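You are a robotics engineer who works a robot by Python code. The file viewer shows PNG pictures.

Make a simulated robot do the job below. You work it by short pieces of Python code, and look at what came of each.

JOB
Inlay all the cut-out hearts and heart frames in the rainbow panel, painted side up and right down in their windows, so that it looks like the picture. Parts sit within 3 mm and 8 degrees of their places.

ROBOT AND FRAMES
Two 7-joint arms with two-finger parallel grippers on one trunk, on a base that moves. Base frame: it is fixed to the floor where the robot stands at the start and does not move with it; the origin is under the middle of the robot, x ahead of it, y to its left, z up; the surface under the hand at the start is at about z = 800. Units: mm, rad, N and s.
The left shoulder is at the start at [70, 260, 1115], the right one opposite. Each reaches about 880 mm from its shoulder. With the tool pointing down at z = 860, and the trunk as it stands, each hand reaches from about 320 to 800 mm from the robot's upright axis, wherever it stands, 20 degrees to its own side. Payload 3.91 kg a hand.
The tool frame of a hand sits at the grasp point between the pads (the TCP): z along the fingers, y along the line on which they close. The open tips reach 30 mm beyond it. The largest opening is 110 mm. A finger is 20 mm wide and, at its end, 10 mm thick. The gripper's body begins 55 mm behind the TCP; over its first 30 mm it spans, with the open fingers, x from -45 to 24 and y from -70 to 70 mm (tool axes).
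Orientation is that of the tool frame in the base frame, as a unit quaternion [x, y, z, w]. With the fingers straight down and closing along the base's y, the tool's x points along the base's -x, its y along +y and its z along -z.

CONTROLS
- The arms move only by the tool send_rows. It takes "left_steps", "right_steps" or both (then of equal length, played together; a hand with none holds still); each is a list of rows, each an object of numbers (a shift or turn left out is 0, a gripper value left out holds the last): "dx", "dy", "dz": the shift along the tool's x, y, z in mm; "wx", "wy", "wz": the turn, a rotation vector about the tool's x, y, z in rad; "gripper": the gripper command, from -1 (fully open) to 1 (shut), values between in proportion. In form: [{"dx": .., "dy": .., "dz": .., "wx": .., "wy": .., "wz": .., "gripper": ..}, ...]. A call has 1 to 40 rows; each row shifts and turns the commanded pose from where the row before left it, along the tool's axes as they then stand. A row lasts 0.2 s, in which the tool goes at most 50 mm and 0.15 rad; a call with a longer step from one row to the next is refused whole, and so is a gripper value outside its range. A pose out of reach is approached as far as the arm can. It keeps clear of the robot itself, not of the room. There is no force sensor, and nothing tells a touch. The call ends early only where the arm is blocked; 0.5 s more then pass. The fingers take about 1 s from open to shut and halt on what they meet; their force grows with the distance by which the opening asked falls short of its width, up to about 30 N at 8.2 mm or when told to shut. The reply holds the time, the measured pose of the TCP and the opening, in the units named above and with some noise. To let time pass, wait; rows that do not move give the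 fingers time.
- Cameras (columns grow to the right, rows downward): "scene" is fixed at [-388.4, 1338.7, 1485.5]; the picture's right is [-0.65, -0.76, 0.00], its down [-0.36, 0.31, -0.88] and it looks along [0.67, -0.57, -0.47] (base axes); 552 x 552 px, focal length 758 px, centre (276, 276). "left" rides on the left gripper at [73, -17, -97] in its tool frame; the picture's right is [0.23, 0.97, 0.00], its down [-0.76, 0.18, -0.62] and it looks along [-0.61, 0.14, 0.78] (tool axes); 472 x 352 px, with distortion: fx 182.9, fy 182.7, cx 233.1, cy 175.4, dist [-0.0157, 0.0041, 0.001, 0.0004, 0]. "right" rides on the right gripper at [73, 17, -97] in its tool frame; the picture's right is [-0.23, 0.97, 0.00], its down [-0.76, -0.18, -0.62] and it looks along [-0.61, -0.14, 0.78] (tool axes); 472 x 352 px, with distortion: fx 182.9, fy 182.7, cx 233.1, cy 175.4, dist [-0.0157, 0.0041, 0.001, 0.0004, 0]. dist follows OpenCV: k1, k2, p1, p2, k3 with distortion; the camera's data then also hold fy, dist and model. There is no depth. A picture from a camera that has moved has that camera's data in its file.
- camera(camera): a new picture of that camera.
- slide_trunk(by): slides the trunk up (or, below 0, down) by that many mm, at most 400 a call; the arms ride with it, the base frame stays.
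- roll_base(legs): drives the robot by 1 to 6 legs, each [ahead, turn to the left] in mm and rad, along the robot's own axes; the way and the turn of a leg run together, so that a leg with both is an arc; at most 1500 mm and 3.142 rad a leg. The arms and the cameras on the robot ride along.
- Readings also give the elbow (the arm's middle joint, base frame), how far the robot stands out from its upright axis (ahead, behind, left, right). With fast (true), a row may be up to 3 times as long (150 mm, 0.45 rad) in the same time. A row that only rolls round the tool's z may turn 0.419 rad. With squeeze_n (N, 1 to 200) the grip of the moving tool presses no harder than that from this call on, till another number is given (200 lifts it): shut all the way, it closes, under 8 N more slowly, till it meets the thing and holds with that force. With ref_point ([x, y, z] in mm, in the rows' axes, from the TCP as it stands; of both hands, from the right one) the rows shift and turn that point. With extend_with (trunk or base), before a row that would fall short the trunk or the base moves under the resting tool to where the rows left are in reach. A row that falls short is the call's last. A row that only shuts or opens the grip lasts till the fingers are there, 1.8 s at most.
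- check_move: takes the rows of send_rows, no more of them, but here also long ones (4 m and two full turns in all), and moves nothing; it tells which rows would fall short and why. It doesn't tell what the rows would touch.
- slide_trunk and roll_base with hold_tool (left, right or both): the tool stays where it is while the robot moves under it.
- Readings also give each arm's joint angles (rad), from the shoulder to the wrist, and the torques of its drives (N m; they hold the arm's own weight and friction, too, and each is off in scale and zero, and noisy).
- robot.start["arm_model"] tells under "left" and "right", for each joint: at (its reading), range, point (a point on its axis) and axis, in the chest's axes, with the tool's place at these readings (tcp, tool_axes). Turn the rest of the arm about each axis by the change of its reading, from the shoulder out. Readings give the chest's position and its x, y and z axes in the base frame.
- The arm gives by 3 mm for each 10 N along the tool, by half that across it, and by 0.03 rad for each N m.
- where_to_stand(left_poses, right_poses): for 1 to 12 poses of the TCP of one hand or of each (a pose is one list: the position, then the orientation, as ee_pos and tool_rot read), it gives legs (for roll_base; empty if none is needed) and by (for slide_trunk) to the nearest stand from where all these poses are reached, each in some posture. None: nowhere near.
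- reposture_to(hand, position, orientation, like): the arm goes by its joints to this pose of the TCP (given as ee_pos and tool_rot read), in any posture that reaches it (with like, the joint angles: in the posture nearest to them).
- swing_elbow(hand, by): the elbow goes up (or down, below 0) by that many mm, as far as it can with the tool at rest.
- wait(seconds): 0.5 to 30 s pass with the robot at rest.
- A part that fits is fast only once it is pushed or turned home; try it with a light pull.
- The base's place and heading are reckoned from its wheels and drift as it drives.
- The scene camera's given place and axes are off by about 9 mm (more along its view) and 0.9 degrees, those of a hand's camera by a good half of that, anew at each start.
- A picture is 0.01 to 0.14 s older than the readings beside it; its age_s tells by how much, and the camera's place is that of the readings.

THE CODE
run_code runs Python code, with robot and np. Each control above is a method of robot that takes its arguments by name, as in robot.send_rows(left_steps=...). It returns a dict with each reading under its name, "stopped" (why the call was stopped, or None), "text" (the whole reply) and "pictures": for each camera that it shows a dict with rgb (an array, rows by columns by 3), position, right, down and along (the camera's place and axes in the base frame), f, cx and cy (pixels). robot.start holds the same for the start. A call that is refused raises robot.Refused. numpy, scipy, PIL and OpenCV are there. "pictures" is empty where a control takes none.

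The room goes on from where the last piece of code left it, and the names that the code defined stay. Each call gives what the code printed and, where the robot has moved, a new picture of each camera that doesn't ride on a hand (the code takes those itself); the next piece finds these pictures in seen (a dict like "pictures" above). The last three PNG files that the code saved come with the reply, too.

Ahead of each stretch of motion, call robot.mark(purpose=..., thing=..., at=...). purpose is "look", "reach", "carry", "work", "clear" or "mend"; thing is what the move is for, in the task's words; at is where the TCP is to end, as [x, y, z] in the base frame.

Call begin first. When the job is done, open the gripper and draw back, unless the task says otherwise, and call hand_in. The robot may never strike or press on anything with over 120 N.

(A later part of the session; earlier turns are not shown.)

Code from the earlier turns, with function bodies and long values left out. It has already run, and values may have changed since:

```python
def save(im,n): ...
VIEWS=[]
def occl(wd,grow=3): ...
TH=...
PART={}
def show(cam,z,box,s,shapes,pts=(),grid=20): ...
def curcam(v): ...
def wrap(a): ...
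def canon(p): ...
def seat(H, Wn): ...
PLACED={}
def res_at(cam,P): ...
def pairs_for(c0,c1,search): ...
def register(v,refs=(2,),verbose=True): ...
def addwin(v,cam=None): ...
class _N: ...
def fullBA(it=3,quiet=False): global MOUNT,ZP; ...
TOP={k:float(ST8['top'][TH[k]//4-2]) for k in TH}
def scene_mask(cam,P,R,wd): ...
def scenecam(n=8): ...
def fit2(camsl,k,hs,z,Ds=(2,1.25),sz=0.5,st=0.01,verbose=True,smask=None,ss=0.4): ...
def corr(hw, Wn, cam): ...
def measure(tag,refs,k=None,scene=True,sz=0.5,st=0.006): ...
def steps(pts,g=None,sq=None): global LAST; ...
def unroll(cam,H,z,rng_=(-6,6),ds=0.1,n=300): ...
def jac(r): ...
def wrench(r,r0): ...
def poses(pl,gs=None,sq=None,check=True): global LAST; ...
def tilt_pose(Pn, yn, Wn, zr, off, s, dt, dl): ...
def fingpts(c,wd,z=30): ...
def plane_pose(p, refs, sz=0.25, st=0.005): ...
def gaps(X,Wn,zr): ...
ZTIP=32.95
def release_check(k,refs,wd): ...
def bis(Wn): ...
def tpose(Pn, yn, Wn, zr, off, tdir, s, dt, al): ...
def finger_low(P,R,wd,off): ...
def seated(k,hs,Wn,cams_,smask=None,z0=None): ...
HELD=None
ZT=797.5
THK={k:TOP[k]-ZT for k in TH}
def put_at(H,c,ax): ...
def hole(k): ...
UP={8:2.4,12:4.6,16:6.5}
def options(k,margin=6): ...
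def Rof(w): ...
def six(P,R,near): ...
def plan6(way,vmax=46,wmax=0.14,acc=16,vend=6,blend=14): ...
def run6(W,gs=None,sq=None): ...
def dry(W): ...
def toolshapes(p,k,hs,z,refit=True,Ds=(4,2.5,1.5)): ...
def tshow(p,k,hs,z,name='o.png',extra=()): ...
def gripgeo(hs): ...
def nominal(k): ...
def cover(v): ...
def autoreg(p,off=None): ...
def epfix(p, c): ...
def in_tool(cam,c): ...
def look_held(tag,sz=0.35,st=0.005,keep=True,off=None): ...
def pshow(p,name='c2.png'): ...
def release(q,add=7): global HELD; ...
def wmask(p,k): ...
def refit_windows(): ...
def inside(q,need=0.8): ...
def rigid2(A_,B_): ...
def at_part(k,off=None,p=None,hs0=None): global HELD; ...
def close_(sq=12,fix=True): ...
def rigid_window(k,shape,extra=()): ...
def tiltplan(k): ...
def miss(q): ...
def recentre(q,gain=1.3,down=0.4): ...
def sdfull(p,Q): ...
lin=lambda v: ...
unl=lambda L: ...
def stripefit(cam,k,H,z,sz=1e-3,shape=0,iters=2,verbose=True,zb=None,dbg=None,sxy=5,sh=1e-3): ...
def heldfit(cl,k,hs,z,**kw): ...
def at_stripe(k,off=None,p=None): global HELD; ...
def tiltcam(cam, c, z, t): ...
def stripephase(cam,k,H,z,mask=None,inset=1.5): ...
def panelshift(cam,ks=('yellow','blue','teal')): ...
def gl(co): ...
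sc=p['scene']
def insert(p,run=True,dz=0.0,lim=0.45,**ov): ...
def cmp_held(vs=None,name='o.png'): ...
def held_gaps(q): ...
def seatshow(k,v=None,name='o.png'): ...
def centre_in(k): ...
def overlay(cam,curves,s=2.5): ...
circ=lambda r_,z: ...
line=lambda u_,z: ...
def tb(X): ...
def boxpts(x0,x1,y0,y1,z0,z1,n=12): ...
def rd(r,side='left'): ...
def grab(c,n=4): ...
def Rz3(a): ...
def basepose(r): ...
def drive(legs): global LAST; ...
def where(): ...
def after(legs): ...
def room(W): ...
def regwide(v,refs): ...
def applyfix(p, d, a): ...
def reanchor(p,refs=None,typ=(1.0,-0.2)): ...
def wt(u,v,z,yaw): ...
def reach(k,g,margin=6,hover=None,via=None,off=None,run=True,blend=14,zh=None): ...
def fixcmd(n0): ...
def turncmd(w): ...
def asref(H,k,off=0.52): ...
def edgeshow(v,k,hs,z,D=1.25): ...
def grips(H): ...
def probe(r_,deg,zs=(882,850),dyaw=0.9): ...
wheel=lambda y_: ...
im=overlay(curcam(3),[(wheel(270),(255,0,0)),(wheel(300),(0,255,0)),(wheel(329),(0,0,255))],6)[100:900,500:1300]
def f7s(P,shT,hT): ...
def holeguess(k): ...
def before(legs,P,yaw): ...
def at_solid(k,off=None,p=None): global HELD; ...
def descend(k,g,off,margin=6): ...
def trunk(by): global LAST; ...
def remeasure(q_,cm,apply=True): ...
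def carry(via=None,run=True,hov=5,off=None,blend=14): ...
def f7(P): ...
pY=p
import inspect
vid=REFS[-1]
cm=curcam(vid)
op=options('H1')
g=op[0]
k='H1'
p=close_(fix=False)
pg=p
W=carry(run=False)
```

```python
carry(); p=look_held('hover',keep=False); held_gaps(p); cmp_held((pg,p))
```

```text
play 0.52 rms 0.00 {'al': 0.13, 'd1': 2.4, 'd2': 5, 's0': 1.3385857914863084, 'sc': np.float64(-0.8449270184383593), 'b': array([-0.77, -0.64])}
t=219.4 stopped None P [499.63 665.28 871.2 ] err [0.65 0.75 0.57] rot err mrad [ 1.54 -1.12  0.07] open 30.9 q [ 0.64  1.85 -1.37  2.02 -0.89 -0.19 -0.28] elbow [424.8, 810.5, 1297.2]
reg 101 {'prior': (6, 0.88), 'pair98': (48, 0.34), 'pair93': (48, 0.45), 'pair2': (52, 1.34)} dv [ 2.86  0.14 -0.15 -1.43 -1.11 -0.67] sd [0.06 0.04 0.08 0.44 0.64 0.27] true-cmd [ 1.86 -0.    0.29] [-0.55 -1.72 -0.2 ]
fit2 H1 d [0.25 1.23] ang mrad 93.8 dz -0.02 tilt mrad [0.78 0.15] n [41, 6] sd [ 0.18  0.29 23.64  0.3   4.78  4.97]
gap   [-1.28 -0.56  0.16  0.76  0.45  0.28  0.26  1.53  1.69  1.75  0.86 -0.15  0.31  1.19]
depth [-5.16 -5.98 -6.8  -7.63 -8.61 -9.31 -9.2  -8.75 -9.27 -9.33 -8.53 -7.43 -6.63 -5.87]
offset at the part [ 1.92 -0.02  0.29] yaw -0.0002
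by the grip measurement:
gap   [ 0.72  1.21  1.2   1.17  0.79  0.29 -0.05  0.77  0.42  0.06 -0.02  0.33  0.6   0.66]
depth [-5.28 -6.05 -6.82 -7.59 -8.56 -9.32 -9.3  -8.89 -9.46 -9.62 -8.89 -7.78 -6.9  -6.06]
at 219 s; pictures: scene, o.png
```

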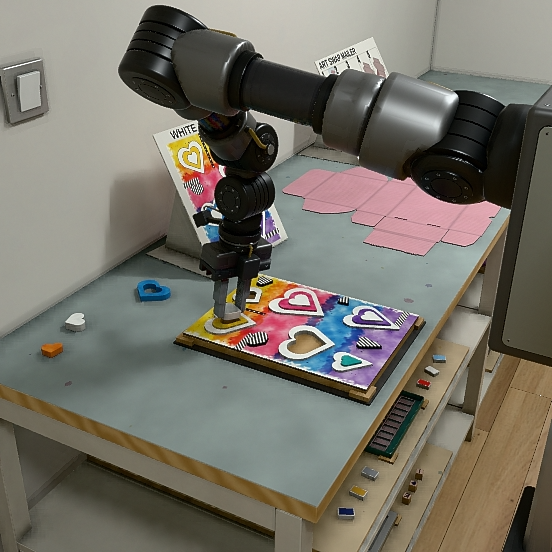

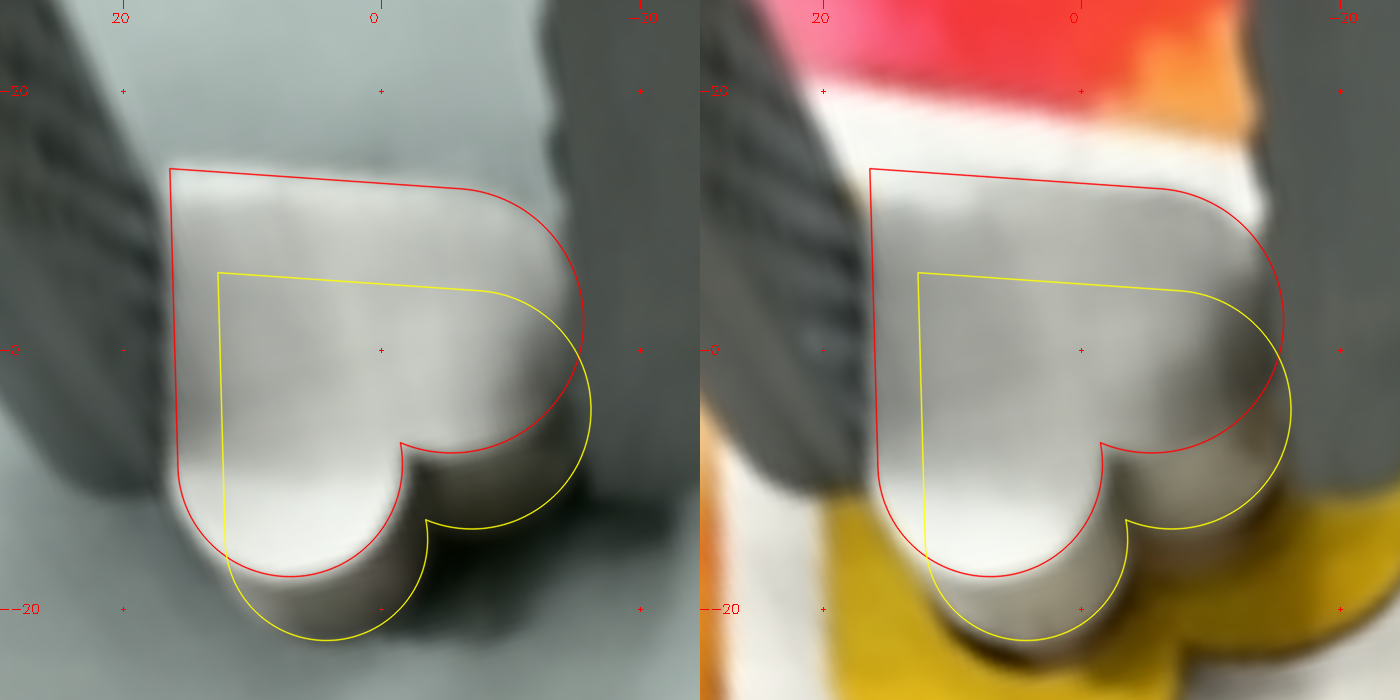

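```python
hs_keep=[H.copy() for H in HELD['hs']]
c_=HELD['hs'][0].cen(); HELD['hs']=[H.moved(np.zeros(2),-0.010,c_) for H in HELD['hs']]
gripgeo(HELD['hs']); held_gaps(p)
insert(p,run=False); print(HELD['z'],THK[k]-HELD['z']-ZTIP, THK['yellow'],THK['H1'])
```

```text
grip centre off [2.13 0.21] yaw off 0.017 width 31.7
by the grip measurement:
gap   [ 0.57  1.27  1.18  1.09  0.79  0.37  0.05  0.74  0.35  0.01 -0.02  0.38  0.62  0.59]
depth [-5.28 -6.04 -6.81 -7.57 -8.53 -9.31 -9.3  -8.89 -9.47 -9.64 -8.91 -7.8  -6.92 -6.07]
fingers over rim [8.25 5.95 3.85 3.85 3.85 4.05 4.22 1.62]
-26.187455354226504 6.6226133905762055 10.306863056442467 13.385158036349708
at 219 s; pictures: none, as the robot has not moved
```

```python
insert(p); q=look_held('in',sz=1,st=0.02,keep=False,off=p['off']); held_gaps(q); cmp_held((pg,q))
```

```text
fingers over rim [8.25 5.95 3.85 3.85 3.85 4.05 4.22 1.62]
t=221.4 stopped None P [501.23 667.88 857.7 ] err [-1.33  0.87 -0.18] rot err mrad [-4.    0.12  1.03] open 30.9 q [ 0.64  1.86 -1.45  1.92 -0.75 -0.02 -0.37] elbow [421.0, 813.5, 1295.2]
reg 102 {'prior': (6, 1.08), 'pair98': (46, 0.33), 'pair93': (44, 0.35), 'pair2': (44, 1.36)} dv [ 2.76  0.48  0.86 -1.17 -0.63 -0.41] sd [0.05 0.04 0.08 0.44 0.56 0.29] true-cmd [1.84 0.17 0.46] [-5.78 -1.26  0.47]
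fit2 H1 d [0.18 0.51] ang mrad 3.7 dz -0.50 tilt mrad [12.63 16.18] n [41, 22] sd [ 0.16  0.28 19.72  0.28 10.15 17.15]
gap   [-0.28 -0.25 -0.22 -0.17  0.42  1.1   1.33  1.83  1.07  1.41  1.08  0.36  0.15  0.19]
depth [4.85 4.94 5.03 5.12 5.28 5.45 5.51 5.47 5.6  5.71 5.63 5.44 5.23 5.04]
offset at the part [ 1.9  -0.06  0.51] yaw 0.0005
by the grip measurement:
gap   [0.28 0.28 0.29 0.3  0.58 0.82 0.82 1.36 0.8  0.85 0.66 0.38 0.29 0.3 ]
depth [4.76 4.75 4.74 4.72 4.74 4.78 4.82 4.83 4.86 4.91 4.92 4.9  4.85 4.81]
at 221 s; pictures: scene, o.png
```

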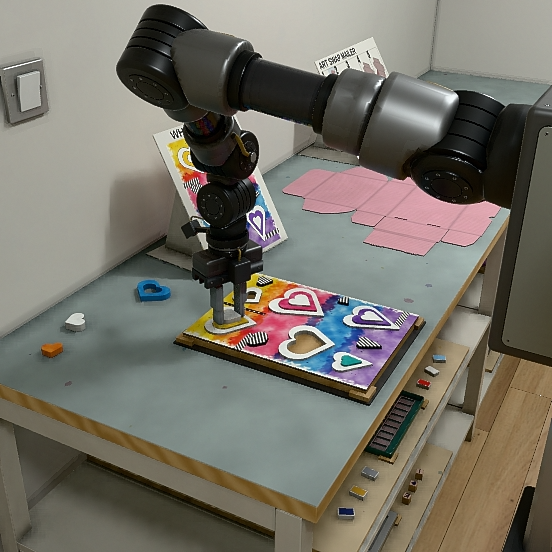

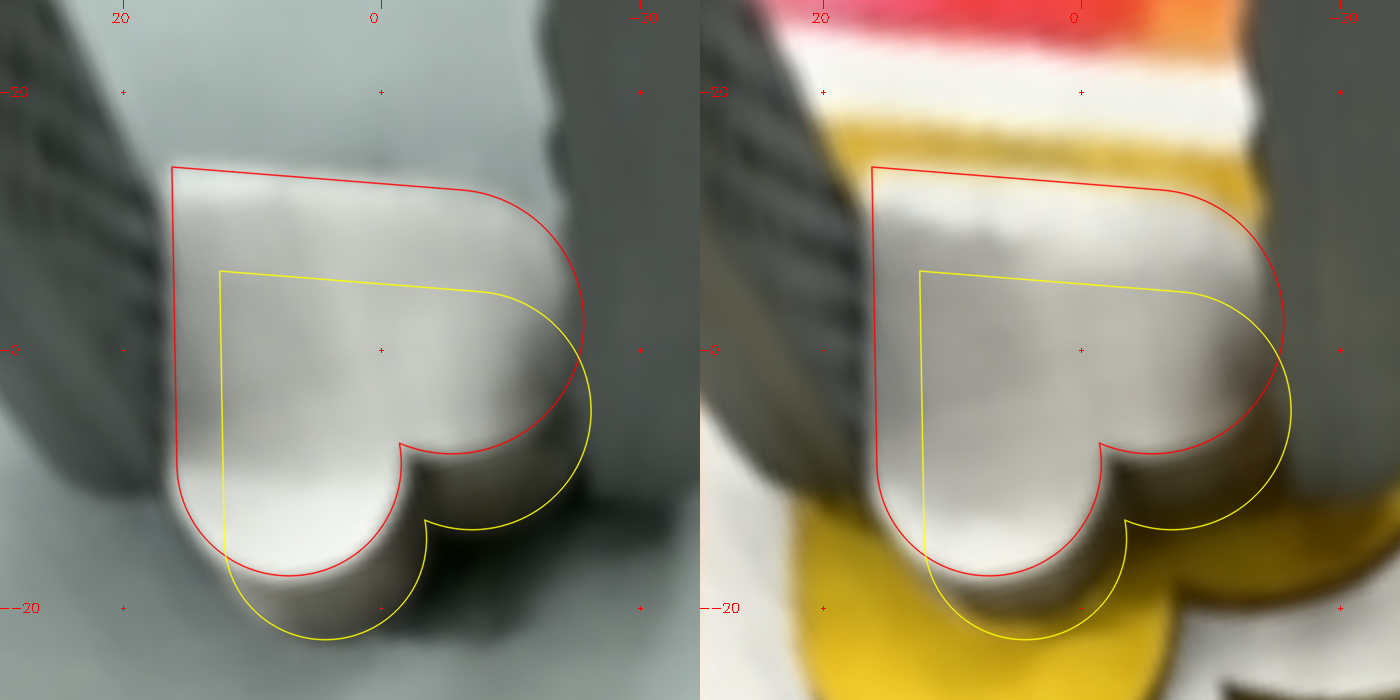

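```python
ok=release(q); print(ok); seatshow(k)
```

```text
t=222.2 stopped None P [501.73 668.08 857.2 ] err [-0.83  1.07 -0.68] rot err mrad [-4.    0.12  1.03] open 39.7 q [ 0.64  1.86 -1.45  1.92 -0.75 -0.02 -0.37] elbow [420.2, 816.0, 1296.0]
reg 103 {'prior': (6, 0.67), 'pair98': (52, 0.37), 'pair93': (50, 0.36), 'pair2': (48, 1.45)} dv [ 3.15 -0.08  0.1  -0.61 -0.89 -0.75] sd [0.05 0.03 0.06 0.33 0.49 0.28] true-cmd [ 2.53  0.23 -0.44] [-4.93 -1.39  0.19]
fit2 H1 d [-0.71 -0.56] ang mrad 43.2 dz 0.14 tilt mrad [ -3.21 -17.9 ] n [68, 46] sd [ 0.1   0.13 12.15  0.18  9.26 18.21]
H1 top against its seated height: mean 0.14 min -0.19 max 0.42 least gap -0.68
True
at 222 s; pictures: scene, c2.png, o.png
```

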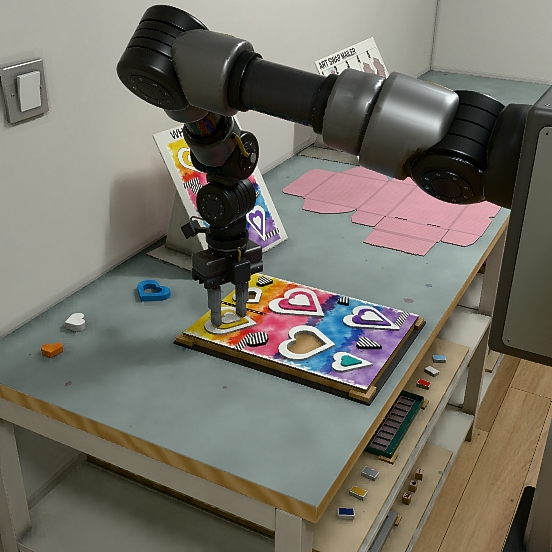

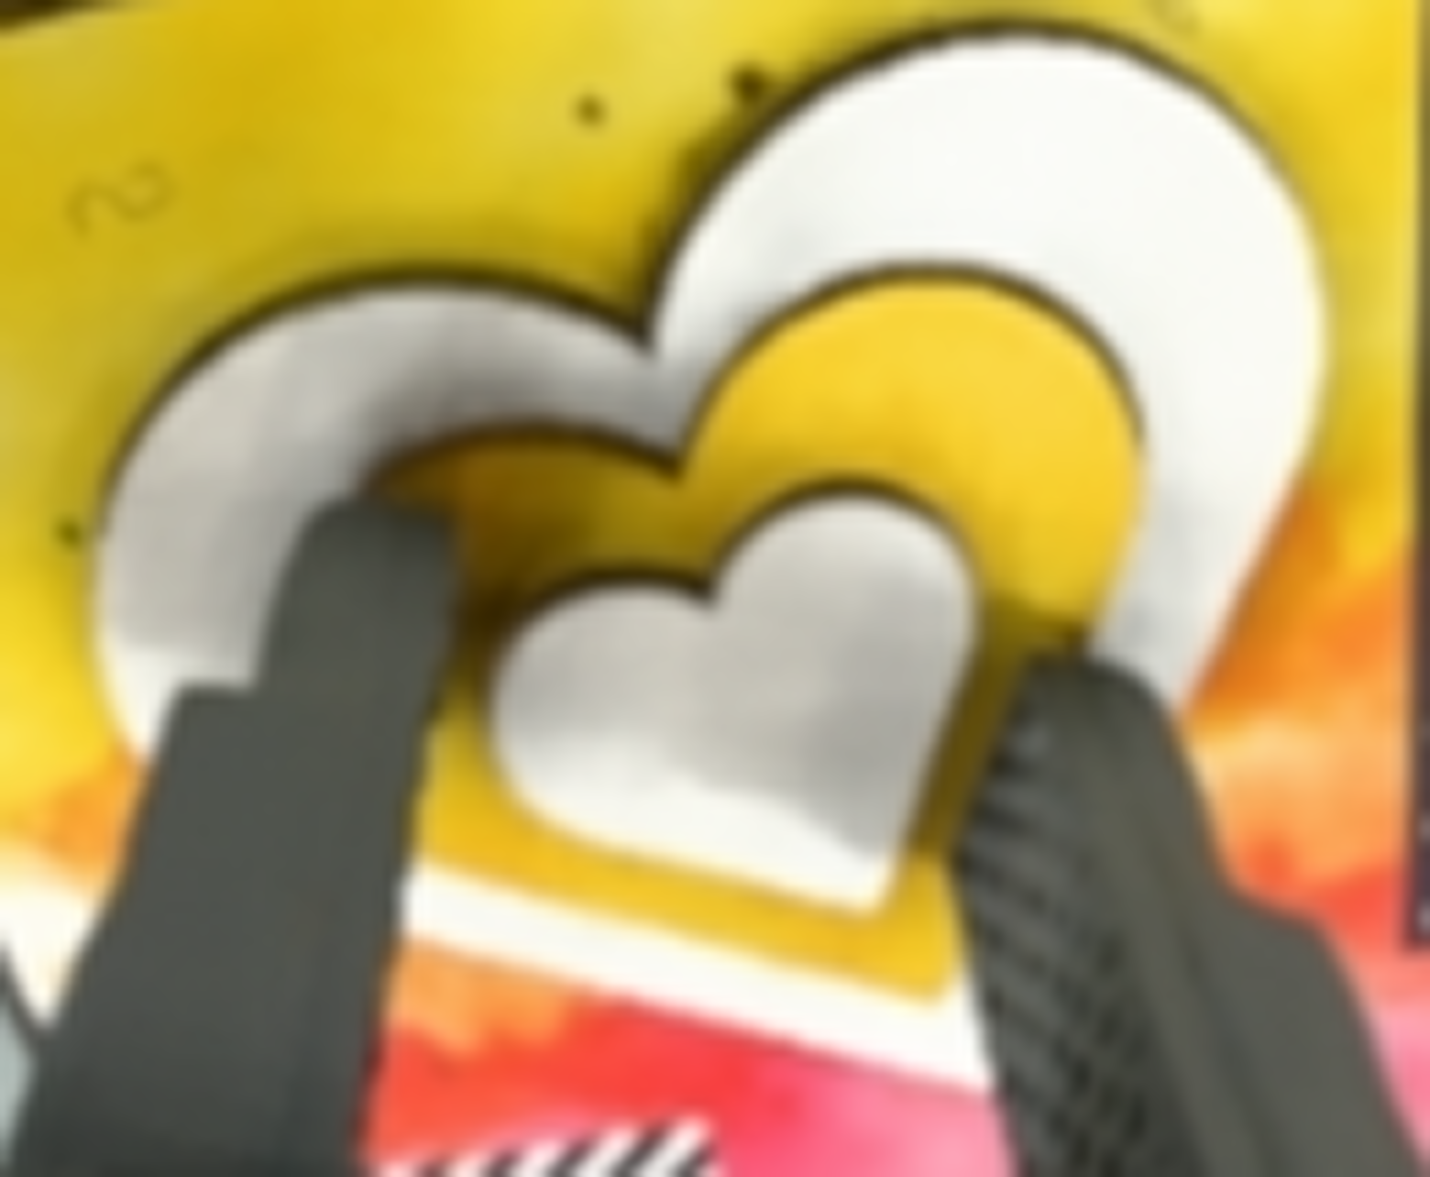

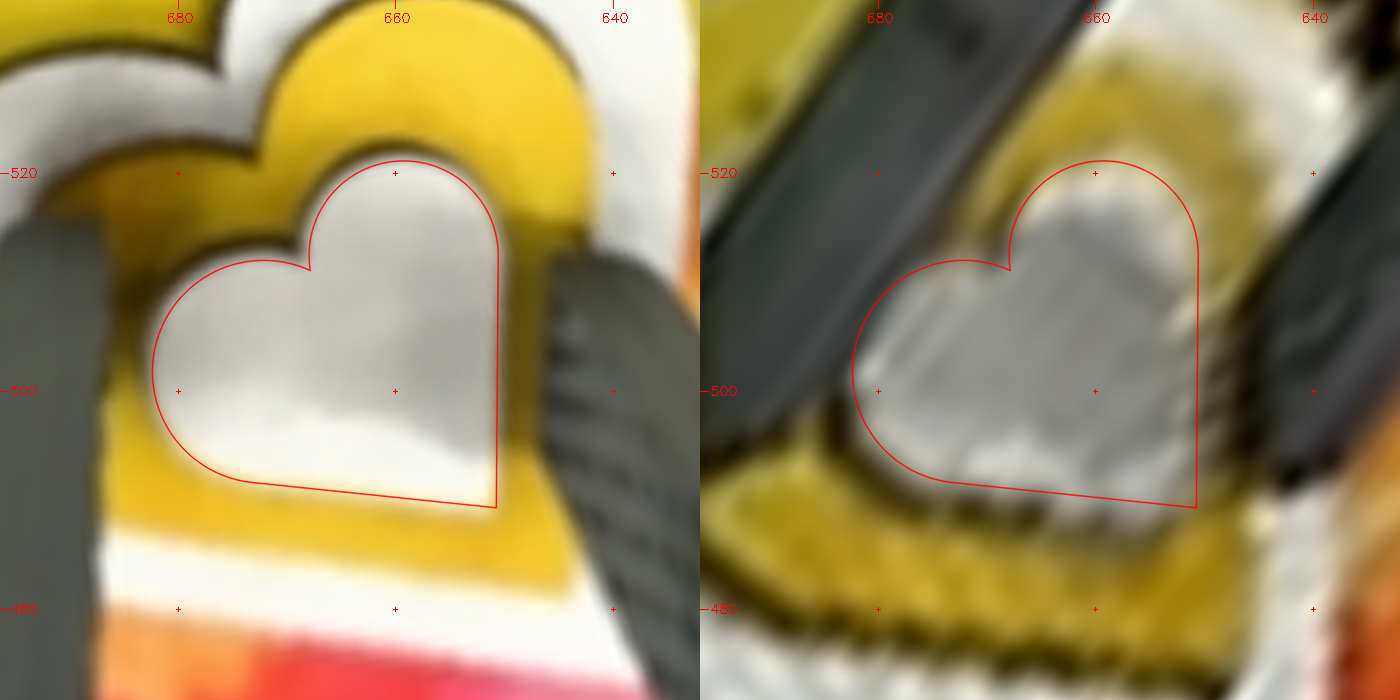

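```python
k='orange'; op=options(k); 
print('orange vs opening',seat(PART[k][0],hole(k)[0])[1:], THK[k],TH[k],TOP[k],UP, len(PART[k]))
print(pY['id'], hole(k)[0].cen())
cm=curcam(pY['id']); c=PART[k][0].cen()
im=show(cm,TOP[k],(c[0]-40,c[0]+40,c[1]-40,c[1]+40),8,PART[k]); 
sc=scenecam(8); im2=show(sc,TOP[k],(c[0]-40,c[0]+40,c[1]-40,c[1]+40),8,PART[k])
save(np.hstack([im,im2]),'o.png')
```

```text
orange 0 cam on lobe side yaw -4.46 -> -3.98 q7 -1.7 -> -0.8 w 25.6 foot 8/20 off -3.6 table 56.1 H2 panel 16.7 Wpink
orange 1 cam on tip side yaw -1.31 -> -0.84 q7 1.4 -> 2.4 w 25.6 foot 8/20 off -3.6 table 56.1 H2 panel 16.6 Wpink
orange 2 cam on tip side yaw -5.92 -> -5.44 q7 -3.2 -> -2.2 w 28.4 foot 6/15 off -4.0 table 36.0 H2 panel 12.0 S_left
orange 3 cam on lobe side yaw -2.77 -> -2.30 q7 -0.0 -> 0.9 w 28.4 foot 6/15 off -4.0 table 35.9 H2 panel 12.2 S_left
orange vs opening (np.float64(0.472070096497972), np.float64(1.09061900348932), np.float64(0.16925300664157017)) 10.306863056442467 12 807.8068630564425 {8: 2.9, 12: 4.6, 16: 6.5} 1
89 [552.83 583.32]
Traceback (most recent call last):
  File "code165", line 5, in <module>
    im=show(cm,TOP[k],(c[0]-40,c[0]+40,c[1]-40,c[1]+40),8,PART[k]);
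  File "code22", line 42, in show
    for H,zh,*col in shapes: draw(im,back(cam,proj(cam,z3(H.dense(),zh)),z)[:,:2],box,s,col[0] if col else (0,0,0))
        ^^^^^^^^^
TypeError: cannot unpack non-iterable PH object
at 222 s; pictures: none, as the robot has not moved
```

```python
ref=asref(PART[k][0],k)
sh=[(PART[k][0],TOP[k],(0,0,255)),(ref,TOP[k],(255,0,0)),(ref,ZT,(255,255,0))]
im=show(cm,TOP[k],(c[0]-40,c[0]+40,c[1]-40,c[1]+40),8,sh); im2=show(sc,TOP[k],(c[0]-40,c[0]+40,c[1]-40,c[1]+40),8,sh)
save(np.hstack([im,im2]),'o.png')
```

```text
at 222 s; pictures: o.png
```

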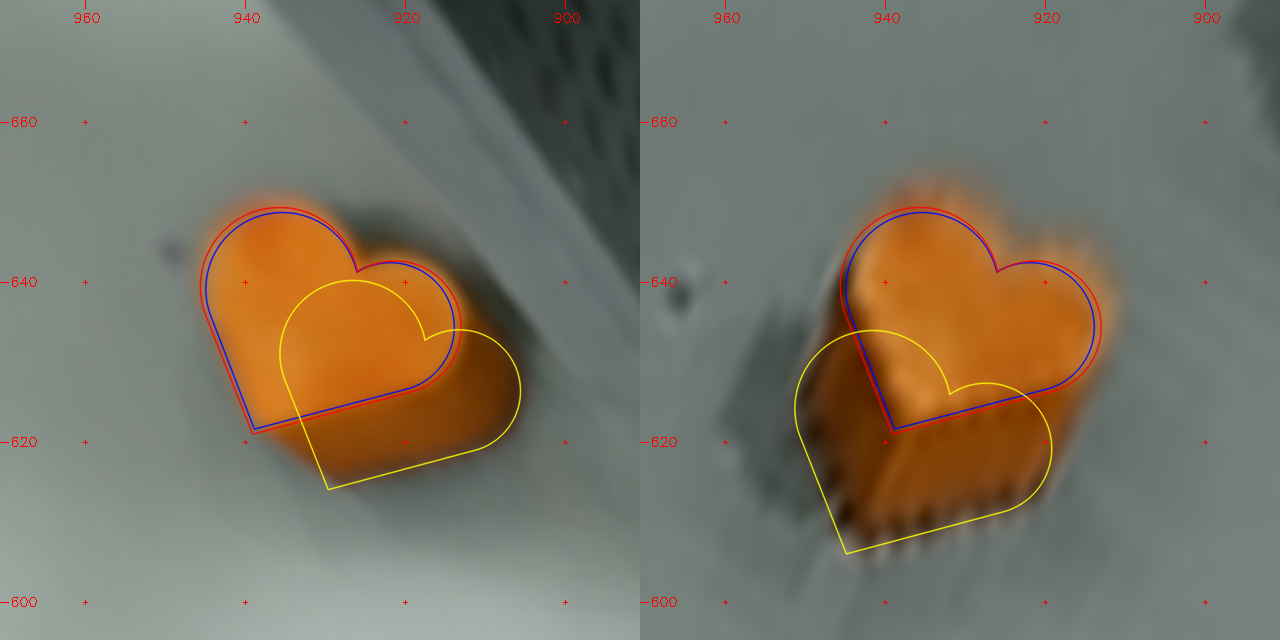

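```python
PART[k]=[ref.moved(np.array([1.3,-0.4]),0)]
op=options(k); g=op[0]
W=reach(k,g,run=False); print(np.round(W[:,:4],2)); print(tb(np.r_[g['P'],800]))
```

```text
orange 0 cam on lobe side yaw -4.45 -> -3.98 q7 -1.7 -> -0.8 w 26.8 foot 8/21 off -3.8 table 55.5 H2 panel 16.2 Wpink
orange 1 cam on tip side yaw -1.31 -> -0.84 q7 1.4 -> 2.4 w 26.8 foot 8/21 off -3.8 table 55.5 H2 panel 16.0 Wpink
orange 2 cam on tip side yaw -5.91 -> -5.43 q7 -3.2 -> -2.2 w 29.7 foot 6/16 off -4.3 table 34.3 H2 panel 11.2 S_left
orange 3 cam on lobe side yaw -2.77 -> -2.29 q7 -0.0 -> 0.9 w 29.7 foot 6/16 off -4.3 table 34.2 H2 panel 11.3 S_left
14 every row is in reach
room: card 155 wall 37
[[502.56 667.01 867.34  -3.2 ]
 [507.11 676.18 885.82  -3.24]
 [520.39 702.97 886.93  -3.37]
 [535.08 732.58 886.04  -3.51]
 [549.77 762.19 885.16  -3.64]
 [564.45 791.81 884.27  -3.78]
 [579.14 821.42 883.39  -3.92]
 [593.83 851.04 882.5   -4.06]
 [608.51 880.65 881.62  -4.2 ]
 [623.2  910.27 880.73  -4.33]
 [634.48 933.01 872.59  -4.44]
 [635.34 934.75 851.11  -4.45]
 [635.34 934.75 839.59  -4.45]
 [635.34 934.75 835.45  -4.45]]
[933.27 639.06]
at 222 s; pictures: scene
```

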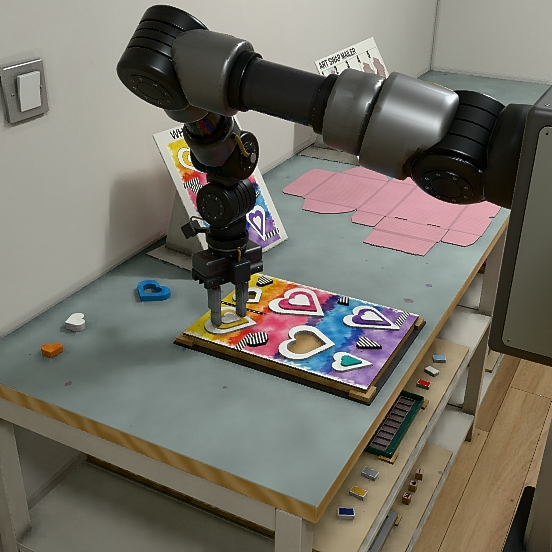

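```python
def offyaw(y,z=0.0):
    c=(1.07-0.065j)+(-1.42-0.247j)*np.exp(1j*y); return np.array([c.real,c.imag,z])
OFFP=offyaw(g['yaw'],-0.3); print(OFFP)
reach(k,g); p=at_solid(k)
```

```text
[ 1.68 -1.37 -0.3 ]
t=225.7 stopped None P [635.02 935.03 836.5 ] err [-0.64 -0.79  1.15] rot err mrad [-0.47 -7.19 -8.73] open 38.8 q [ 1.24  1.77 -2.58  0.88 -0.32  0.73 -2.08] elbow [415.7, 835.5, 1225.3]
fit2 orange d [ 0.81 -0.44] ang mrad -4.8 dz 0.00 tilt mrad [0. 0.] n [92] sd [0.07 0.06 8.32 0.   0.01 0.01]
fit2 orange d [-0.35 -0.12] ang mrad 1.0 dz 0.69 tilt mrad [-0.19  0.29] n [92] sd [0.22 0.09 8.15 0.41 1.99 1.99]
part higher than planned: by readings -1.07, by size 0.04, taken -0.55
fit2 orange d [-0.05 -0.02] ang mrad 0.0 dz 0.00 tilt mrad [0. 0.] n [92] sd [0.07 0.06 8.28 0.   0.01 0.01]
part orange d [ 0.01 -0.01] ang mrad -0.5 dz 0.00 tilt mrad [0. 0.] n 92 rms px 0.20
   0 92 / 106 rms 0.12 cen [-3.04  1.38] axis -137.8 c1 [20.93 -7.73] r1 8.48 c2 [17.72  7.15] r2 9.81 e [0. 0.] area 633
free shape against the opening (np.float64(0.4544209784061236), np.float64(0.06903751213843558))
grip centre off [ 0.75 -0.48] yaw off -0.005 width 26.8
at 226 s; pictures: scene, o.png
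```

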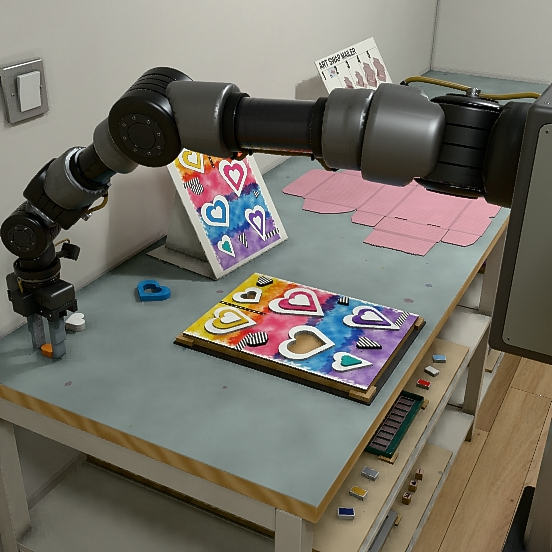

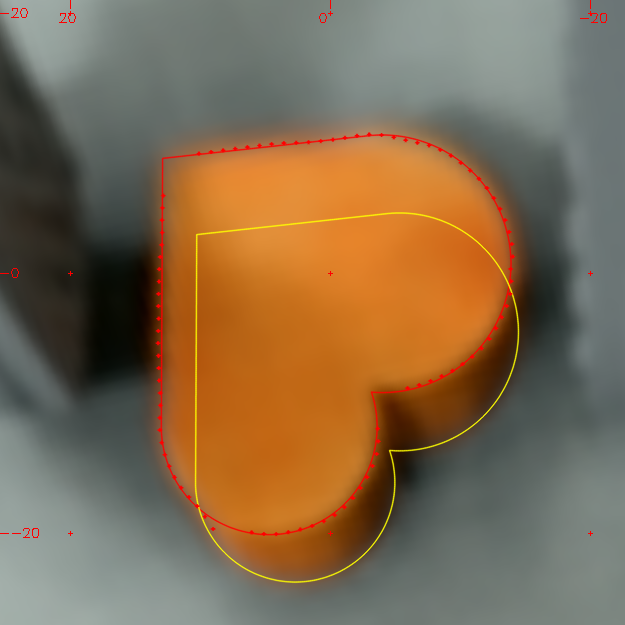

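```python
pO=p; scO=scenecam(12)
p=close_(fix=False); pg=p; HELD['yaw1']=g['yaw']+g['a']; save(edgeshow(p,k,HELD['hs'],HELD['z']),'o.png')
OFFW=offyaw(HELD['yaw1'],0.1); print(OFFW)
W=carry(run=False); print(np.round(W,2)); pshow(pO)
```

```text
t=227.2 stopped None P [634.32 935.33 836.1 ] err [-1.34 -0.49  0.75] rot err mrad [ 0.75 -5.61  0.05] open 26.4 q [ 1.24  1.77 -2.57  0.88 -0.32  0.73 -2.08] elbow [415.7, 835.5, 1225.3]
fit2 orange d [ 0.31 -0.23] ang mrad 55.1 dz 0.07 tilt mrad [0.4  0.23] n [45] sd [ 0.17  0.19 16.45  0.31  2.93  2.99]
grip centre off [1.16 0.49] yaw off 0.055 width 26.8
fingertips above underside 5.08
[ 2.2  -0.95  0.1 ]
play 0.52 rms 0.00 {'al': 0.13, 'd1': np.float64(1.6295634797119305), 'd2': np.float64(4.2808328812925724), 's0': 1.3, 'sc': np.float64(-0.7858989622373855), 'b': array([-1.  , -0.01])}
13 every row is in reach
room: card 84 wall 37
[[635.66 935.82 844.87  -4.45   0.     0.  ]
 [635.66 935.82 870.26  -4.45   0.     0.  ]
 [628.54 907.93 890.27  -4.41   0.    -0.01]
 [617.25 863.73 890.19  -4.36   0.    -0.03]
 [605.96 819.53 889.93  -4.31   0.    -0.04]
 [594.67 775.33 889.68  -4.26   0.    -0.06]
 [583.38 731.14 889.42  -4.2    0.    -0.08]
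 [572.09 686.94 889.17  -4.15   0.    -0.09]
 [560.8  642.74 888.92  -4.1    0.    -0.11]
 [552.04 608.46 888.16  -4.06   0.    -0.12]
 [547.04 588.88 881.07  -4.03   0.    -0.13]
 [546.74 587.7  869.75  -4.03   0.    -0.13]
 [546.74 587.7  865.58  -4.03   0.    -0.13]]
at 227 s; pictures: scene, o.png, c2.png
```

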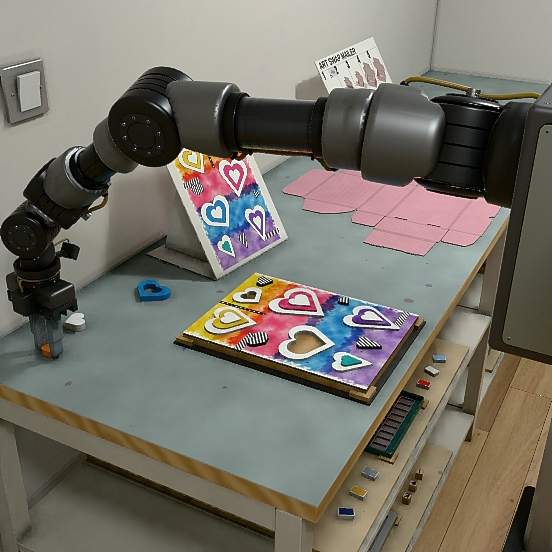

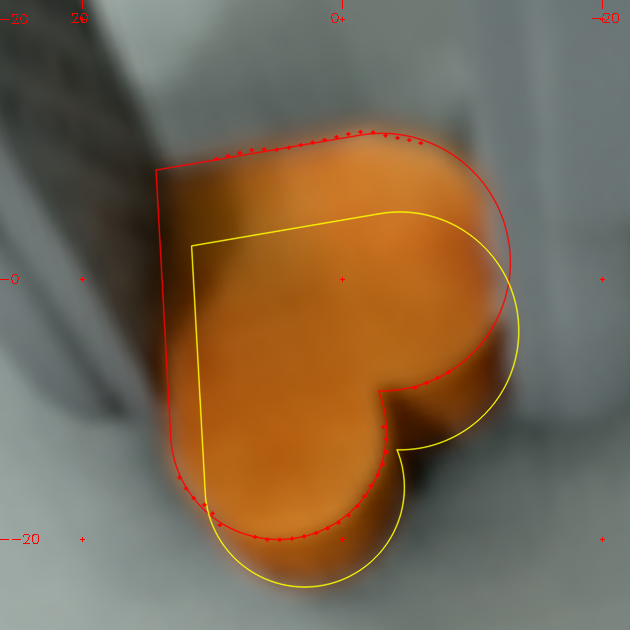

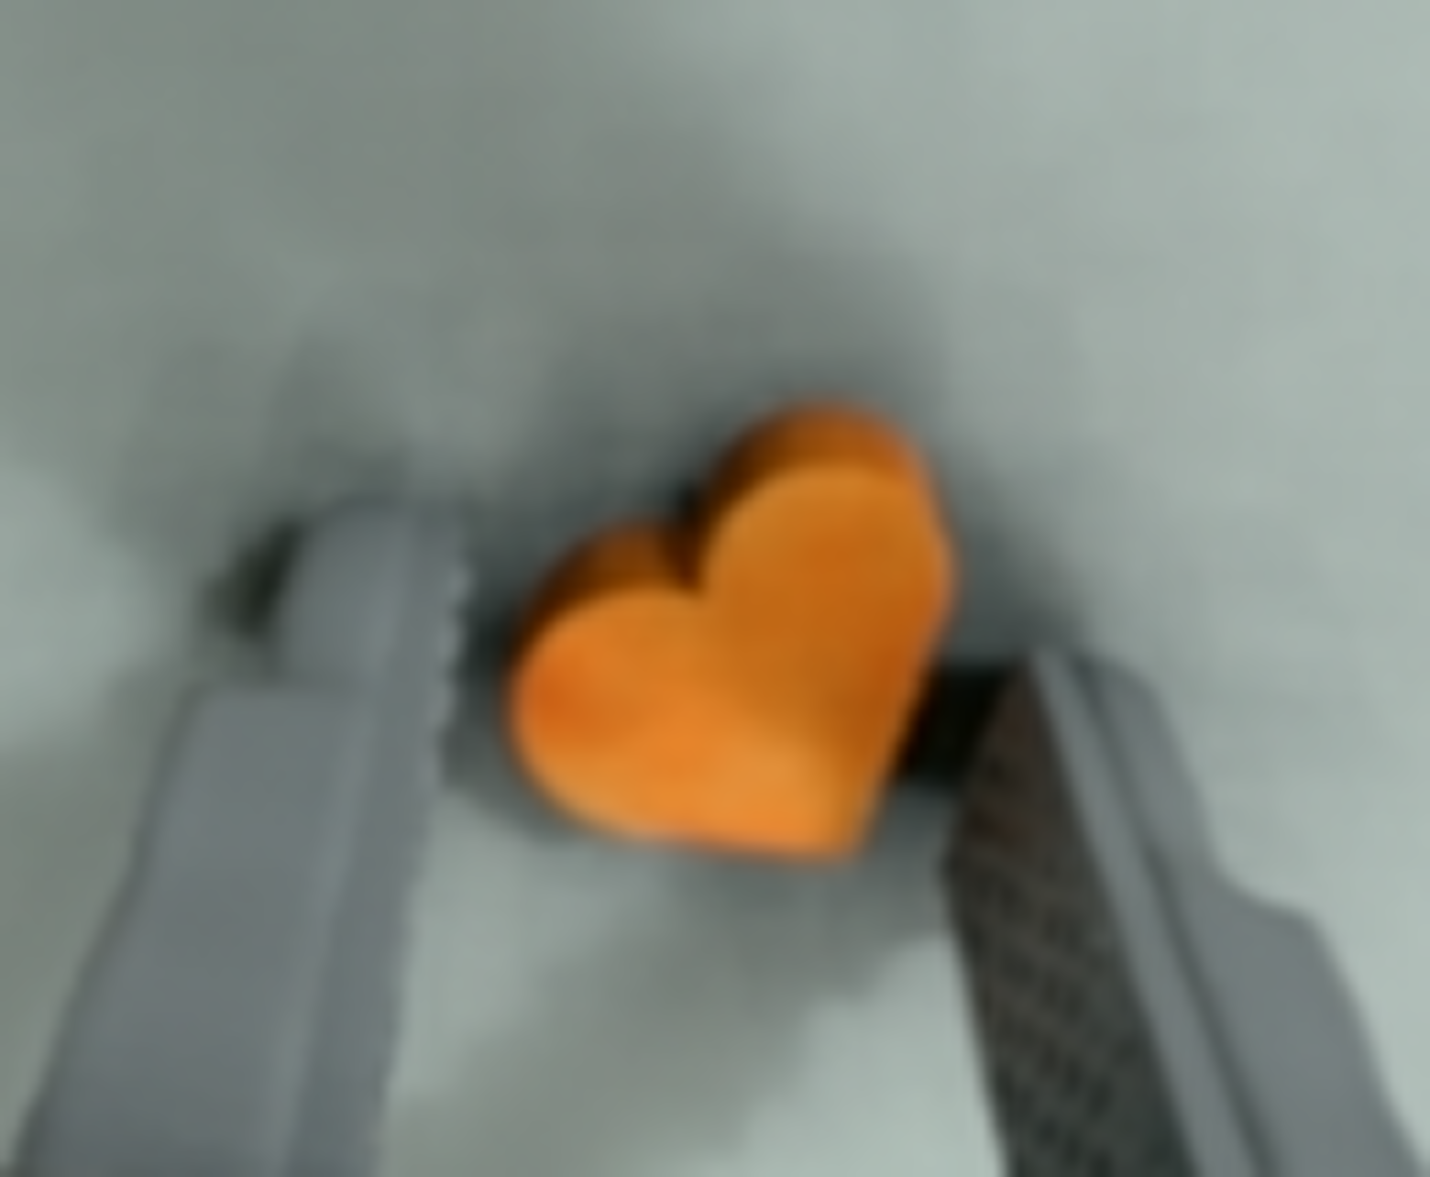

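```python
def rect(p,z,box=(-28,20,-22,22),s=14):
    return show(canon(p),z,box,s,[],grid=1000)
a0=rect(pO,HELD['z']); a1=rect(pg,HELD['z'])
def chroma(a):
    a=np.asarray(a,float)[...,:3]; return (a[...,0]-a[...,2])
def lum(a): return np.asarray(a,float)[...,0]
import cv2
def cont(a,lv=(60,100,140)):
    out=np.array(a,np.uint8).copy()
    return out
def edges(a):
    gx=cv2.Sobel(cv2.GaussianBlur(np.log(lum(a)+20),(0,0),3),cv2.CV_64F,1,0); gy=cv2.Sobel(cv2.GaussianBlur(np.log(lum(a)+20),(0,0),3),cv2.CV_64F,0,1); return np.hypot(gx,gy)
def edges2(a):
    c=cv2.GaussianBlur(chroma(a)/(lum(a)+20),(0,0),3); return np.hypot(cv2.Sobel(c,cv2.CV_64F,1,0),cv2.Sobel(c,cv2.CV_64F,0,1))
sft=int(round(0.97*14))
e0=np.roll(edges(a0),-sft,1); e1=edges(a1); f0=np.roll(edges2(a0),-sft,1); f1=edges2(a1)
im=np.dstack([e0*1500,e1*1500,e1*1500]).clip(0,255).astype(np.uint8); im2=np.dstack([f0*1200,f1*1200,f1*1200]).clip(0,255).astype(np.uint8)
save(np.vstack([np.hstack([np.roll(a0,-sft,1),a1]),np.hstack([im,im2])]),'o.png')
```

```text
at 227 s; pictures: o.png
```

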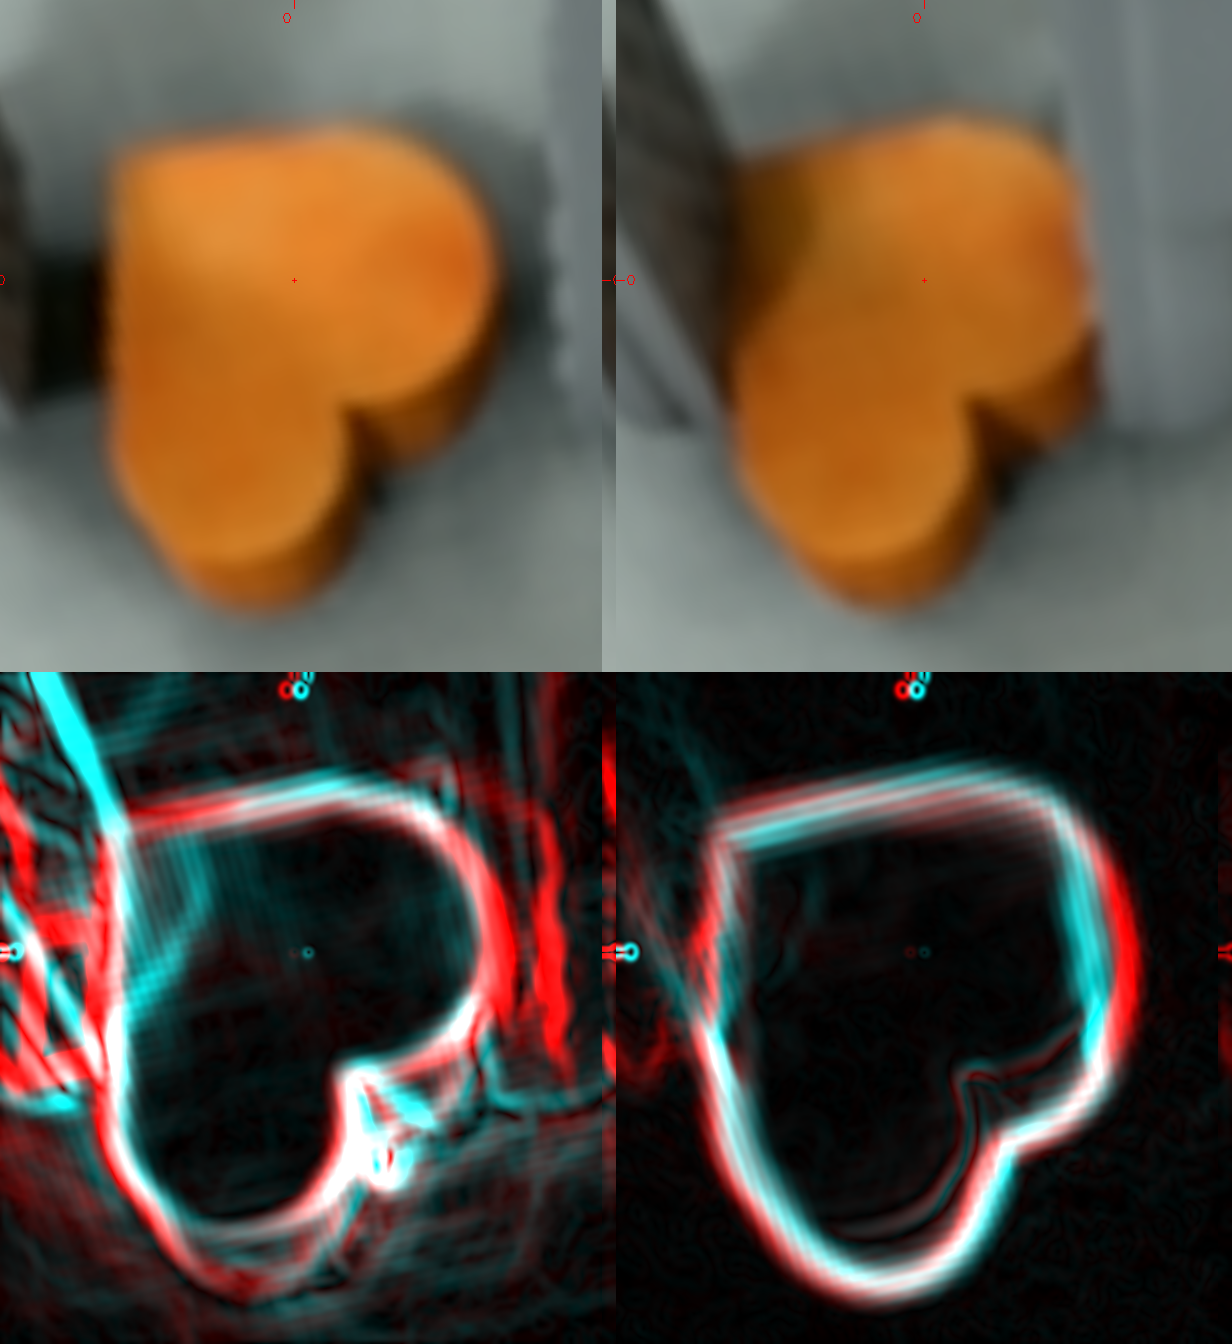

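```python
def setgrip(P,yaw):
    hs=HELD['hs']; g_=min(grips(hs[0]),key=lambda g:abs(wrap(g['yaw'])))
    hs=[H.moved(np.array(P)-g_['P'],yaw-wrap(g_['yaw']),g_['P']) for H in hs]; HELD['hs']=hs; gripgeo(hs)
setgrip((1.0,0.45),0.015)
W=carry(run=False); carry(); p=look_held('hover',keep=False); held_gaps(p); cmp_held((pg,p))
```

```text
grip centre off [1.   0.45] yaw off 0.015 width 26.8
play 0.52 rms 0.00 {'al': 0.13, 'd1': np.float64(1.6295634797119305), 'd2': np.float64(4.2808328812925724), 's0': 1.3, 'sc': np.float64(-0.7858989622373855), 'b': array([-1.  , -0.01])}
13 every row is in reach
room: card 86 wall 37
play 0.52 rms 0.00 {'al': 0.13, 'd1': np.float64(1.6295634797119305), 'd2': np.float64(4.2808328812925724), 's0': 1.3, 'sc': np.float64(-0.7858989622373855), 'b': array([-1.  , -0.01])}
t=230.0 stopped None P [545.9  587.66 865.6 ] err [-0.73 -0.18  0.03] rot err mrad [ 0.18 -4.3  -2.69] open 26.4 q [ 0.92  1.69 -1.42  1.83 -1.04 -0.18 -1.1 ] elbow [442.8, 786.8, 1242.6]
reg 106 {'prior': (6, 1.16), 'pair28': (36, 0.9), 'pair103': (28, 1.06), 'pair2': (52, 1.64)} dv [ 2.59 -0.71  0.39 -2.07  0.4  -0.62] sd [0.06 0.07 0.12 0.94 0.67 0.42] true-cmd [ 1.54 -1.52  0.39] [-2.05 -4.75 -2.88]
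Traceback (most recent call last):
  File "code51", line 45, in look_held
    hs,x,obs=heldfit([canon(p),in_tool(sc,c)],k,HELD['hs'],HELD['z'],sz=sz,st=st,smask=sm)
             ~~~~~~~^^^^^^^^^^^^^^^^^^^^^^^^^^^^^^^^^^^^^^^^^^^^^^^^^^^^^^^^^^^^^^^^^^^^^^
  File "code69", line 3, in heldfit
    if k[0]!='S': return fit2(cl,k,hs,z,**kw)
                         ~~~~^^^^^^^^^^^^^^^^
  File "code28", line 12, in partobs
    e=pedges(cam,k,H,j,z,D); out.append((j,e))
  File "code22", line 34, in pedges
    return edges(cam,H,z,TH[k] if h is None else h,j==1,D=D,wall=0.55,lam=0.15,half=2.0,top=toptest(k),cr=2.0)
TypeError: edges() got an unexpected keyword argument 'D'
at 230 s; pictures: scene
```

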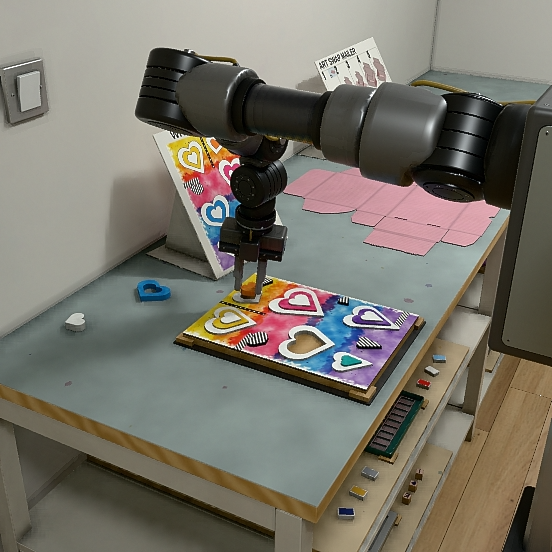

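```python
import linecache,re,gc,types
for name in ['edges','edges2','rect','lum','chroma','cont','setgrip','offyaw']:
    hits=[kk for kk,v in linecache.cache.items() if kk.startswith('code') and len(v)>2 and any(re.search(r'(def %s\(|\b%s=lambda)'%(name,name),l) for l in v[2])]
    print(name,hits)
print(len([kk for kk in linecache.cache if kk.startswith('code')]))
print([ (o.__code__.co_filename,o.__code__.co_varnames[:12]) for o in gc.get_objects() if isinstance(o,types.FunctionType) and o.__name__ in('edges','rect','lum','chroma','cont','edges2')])
```

```text
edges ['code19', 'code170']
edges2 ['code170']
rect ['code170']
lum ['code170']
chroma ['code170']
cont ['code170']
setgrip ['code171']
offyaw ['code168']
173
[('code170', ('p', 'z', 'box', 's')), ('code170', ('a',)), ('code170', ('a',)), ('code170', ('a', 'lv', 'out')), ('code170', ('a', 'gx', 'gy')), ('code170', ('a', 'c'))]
at 230 s; pictures: none, as the robot has not moved
```

```python
import ast,dis
t_=ast.parse(''.join(linecache.cache['code19'][2]))
for nd in t_.body:
    if isinstance(nd,ast.FunctionDef) and nd.name=='edges':
        exec(compile(ast.Module([nd],[]),'code19','exec'),globals())
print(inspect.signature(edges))
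mine=set('a0 a1 e0 e1 f0 f1 im im2 sft c cm sc sh ref old h2 op g W n f vid c_ hs_keep name hits kk v l src rect lum chroma cont edges2 t_ nd ok pO scO'.split())
def gl(code):
    out={i.argval for i in dis.get_instructions(code) if i.opname in('LOAD_GLOBAL','LOAD_NAME')}
    for x_ in code.co_consts:
        if isinstance(x_,types.CodeType): out|=gl(x_)
    return out
for nm_,o_ in list(globals().items()):
    if isinstance(o_,types.FunctionType) and o_.__globals__ is globals():
        u_=gl(o_.__code__)&mine
        if u_: print(nm_,u_)
p=look_held('hover',keep=False); held_gaps(p); cmp_held((pg,p))
```

```text
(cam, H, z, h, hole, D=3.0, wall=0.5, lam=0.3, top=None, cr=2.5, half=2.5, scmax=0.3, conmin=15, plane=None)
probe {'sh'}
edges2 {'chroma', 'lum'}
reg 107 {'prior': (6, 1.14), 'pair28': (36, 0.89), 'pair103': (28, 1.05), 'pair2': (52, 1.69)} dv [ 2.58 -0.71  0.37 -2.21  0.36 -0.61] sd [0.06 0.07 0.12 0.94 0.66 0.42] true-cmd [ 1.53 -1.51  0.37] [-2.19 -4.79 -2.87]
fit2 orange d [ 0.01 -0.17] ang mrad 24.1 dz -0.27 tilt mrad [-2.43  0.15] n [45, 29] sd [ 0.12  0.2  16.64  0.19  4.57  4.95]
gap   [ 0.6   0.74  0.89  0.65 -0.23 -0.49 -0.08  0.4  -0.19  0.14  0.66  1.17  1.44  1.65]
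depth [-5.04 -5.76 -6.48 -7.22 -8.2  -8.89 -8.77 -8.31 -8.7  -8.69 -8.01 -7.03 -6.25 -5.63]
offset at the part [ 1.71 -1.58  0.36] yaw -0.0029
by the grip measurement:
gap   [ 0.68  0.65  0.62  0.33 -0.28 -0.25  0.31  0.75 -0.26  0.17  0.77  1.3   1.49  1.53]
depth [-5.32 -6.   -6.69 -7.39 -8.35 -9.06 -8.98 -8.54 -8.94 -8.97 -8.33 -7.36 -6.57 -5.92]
at 230 s; pictures: o.png
```

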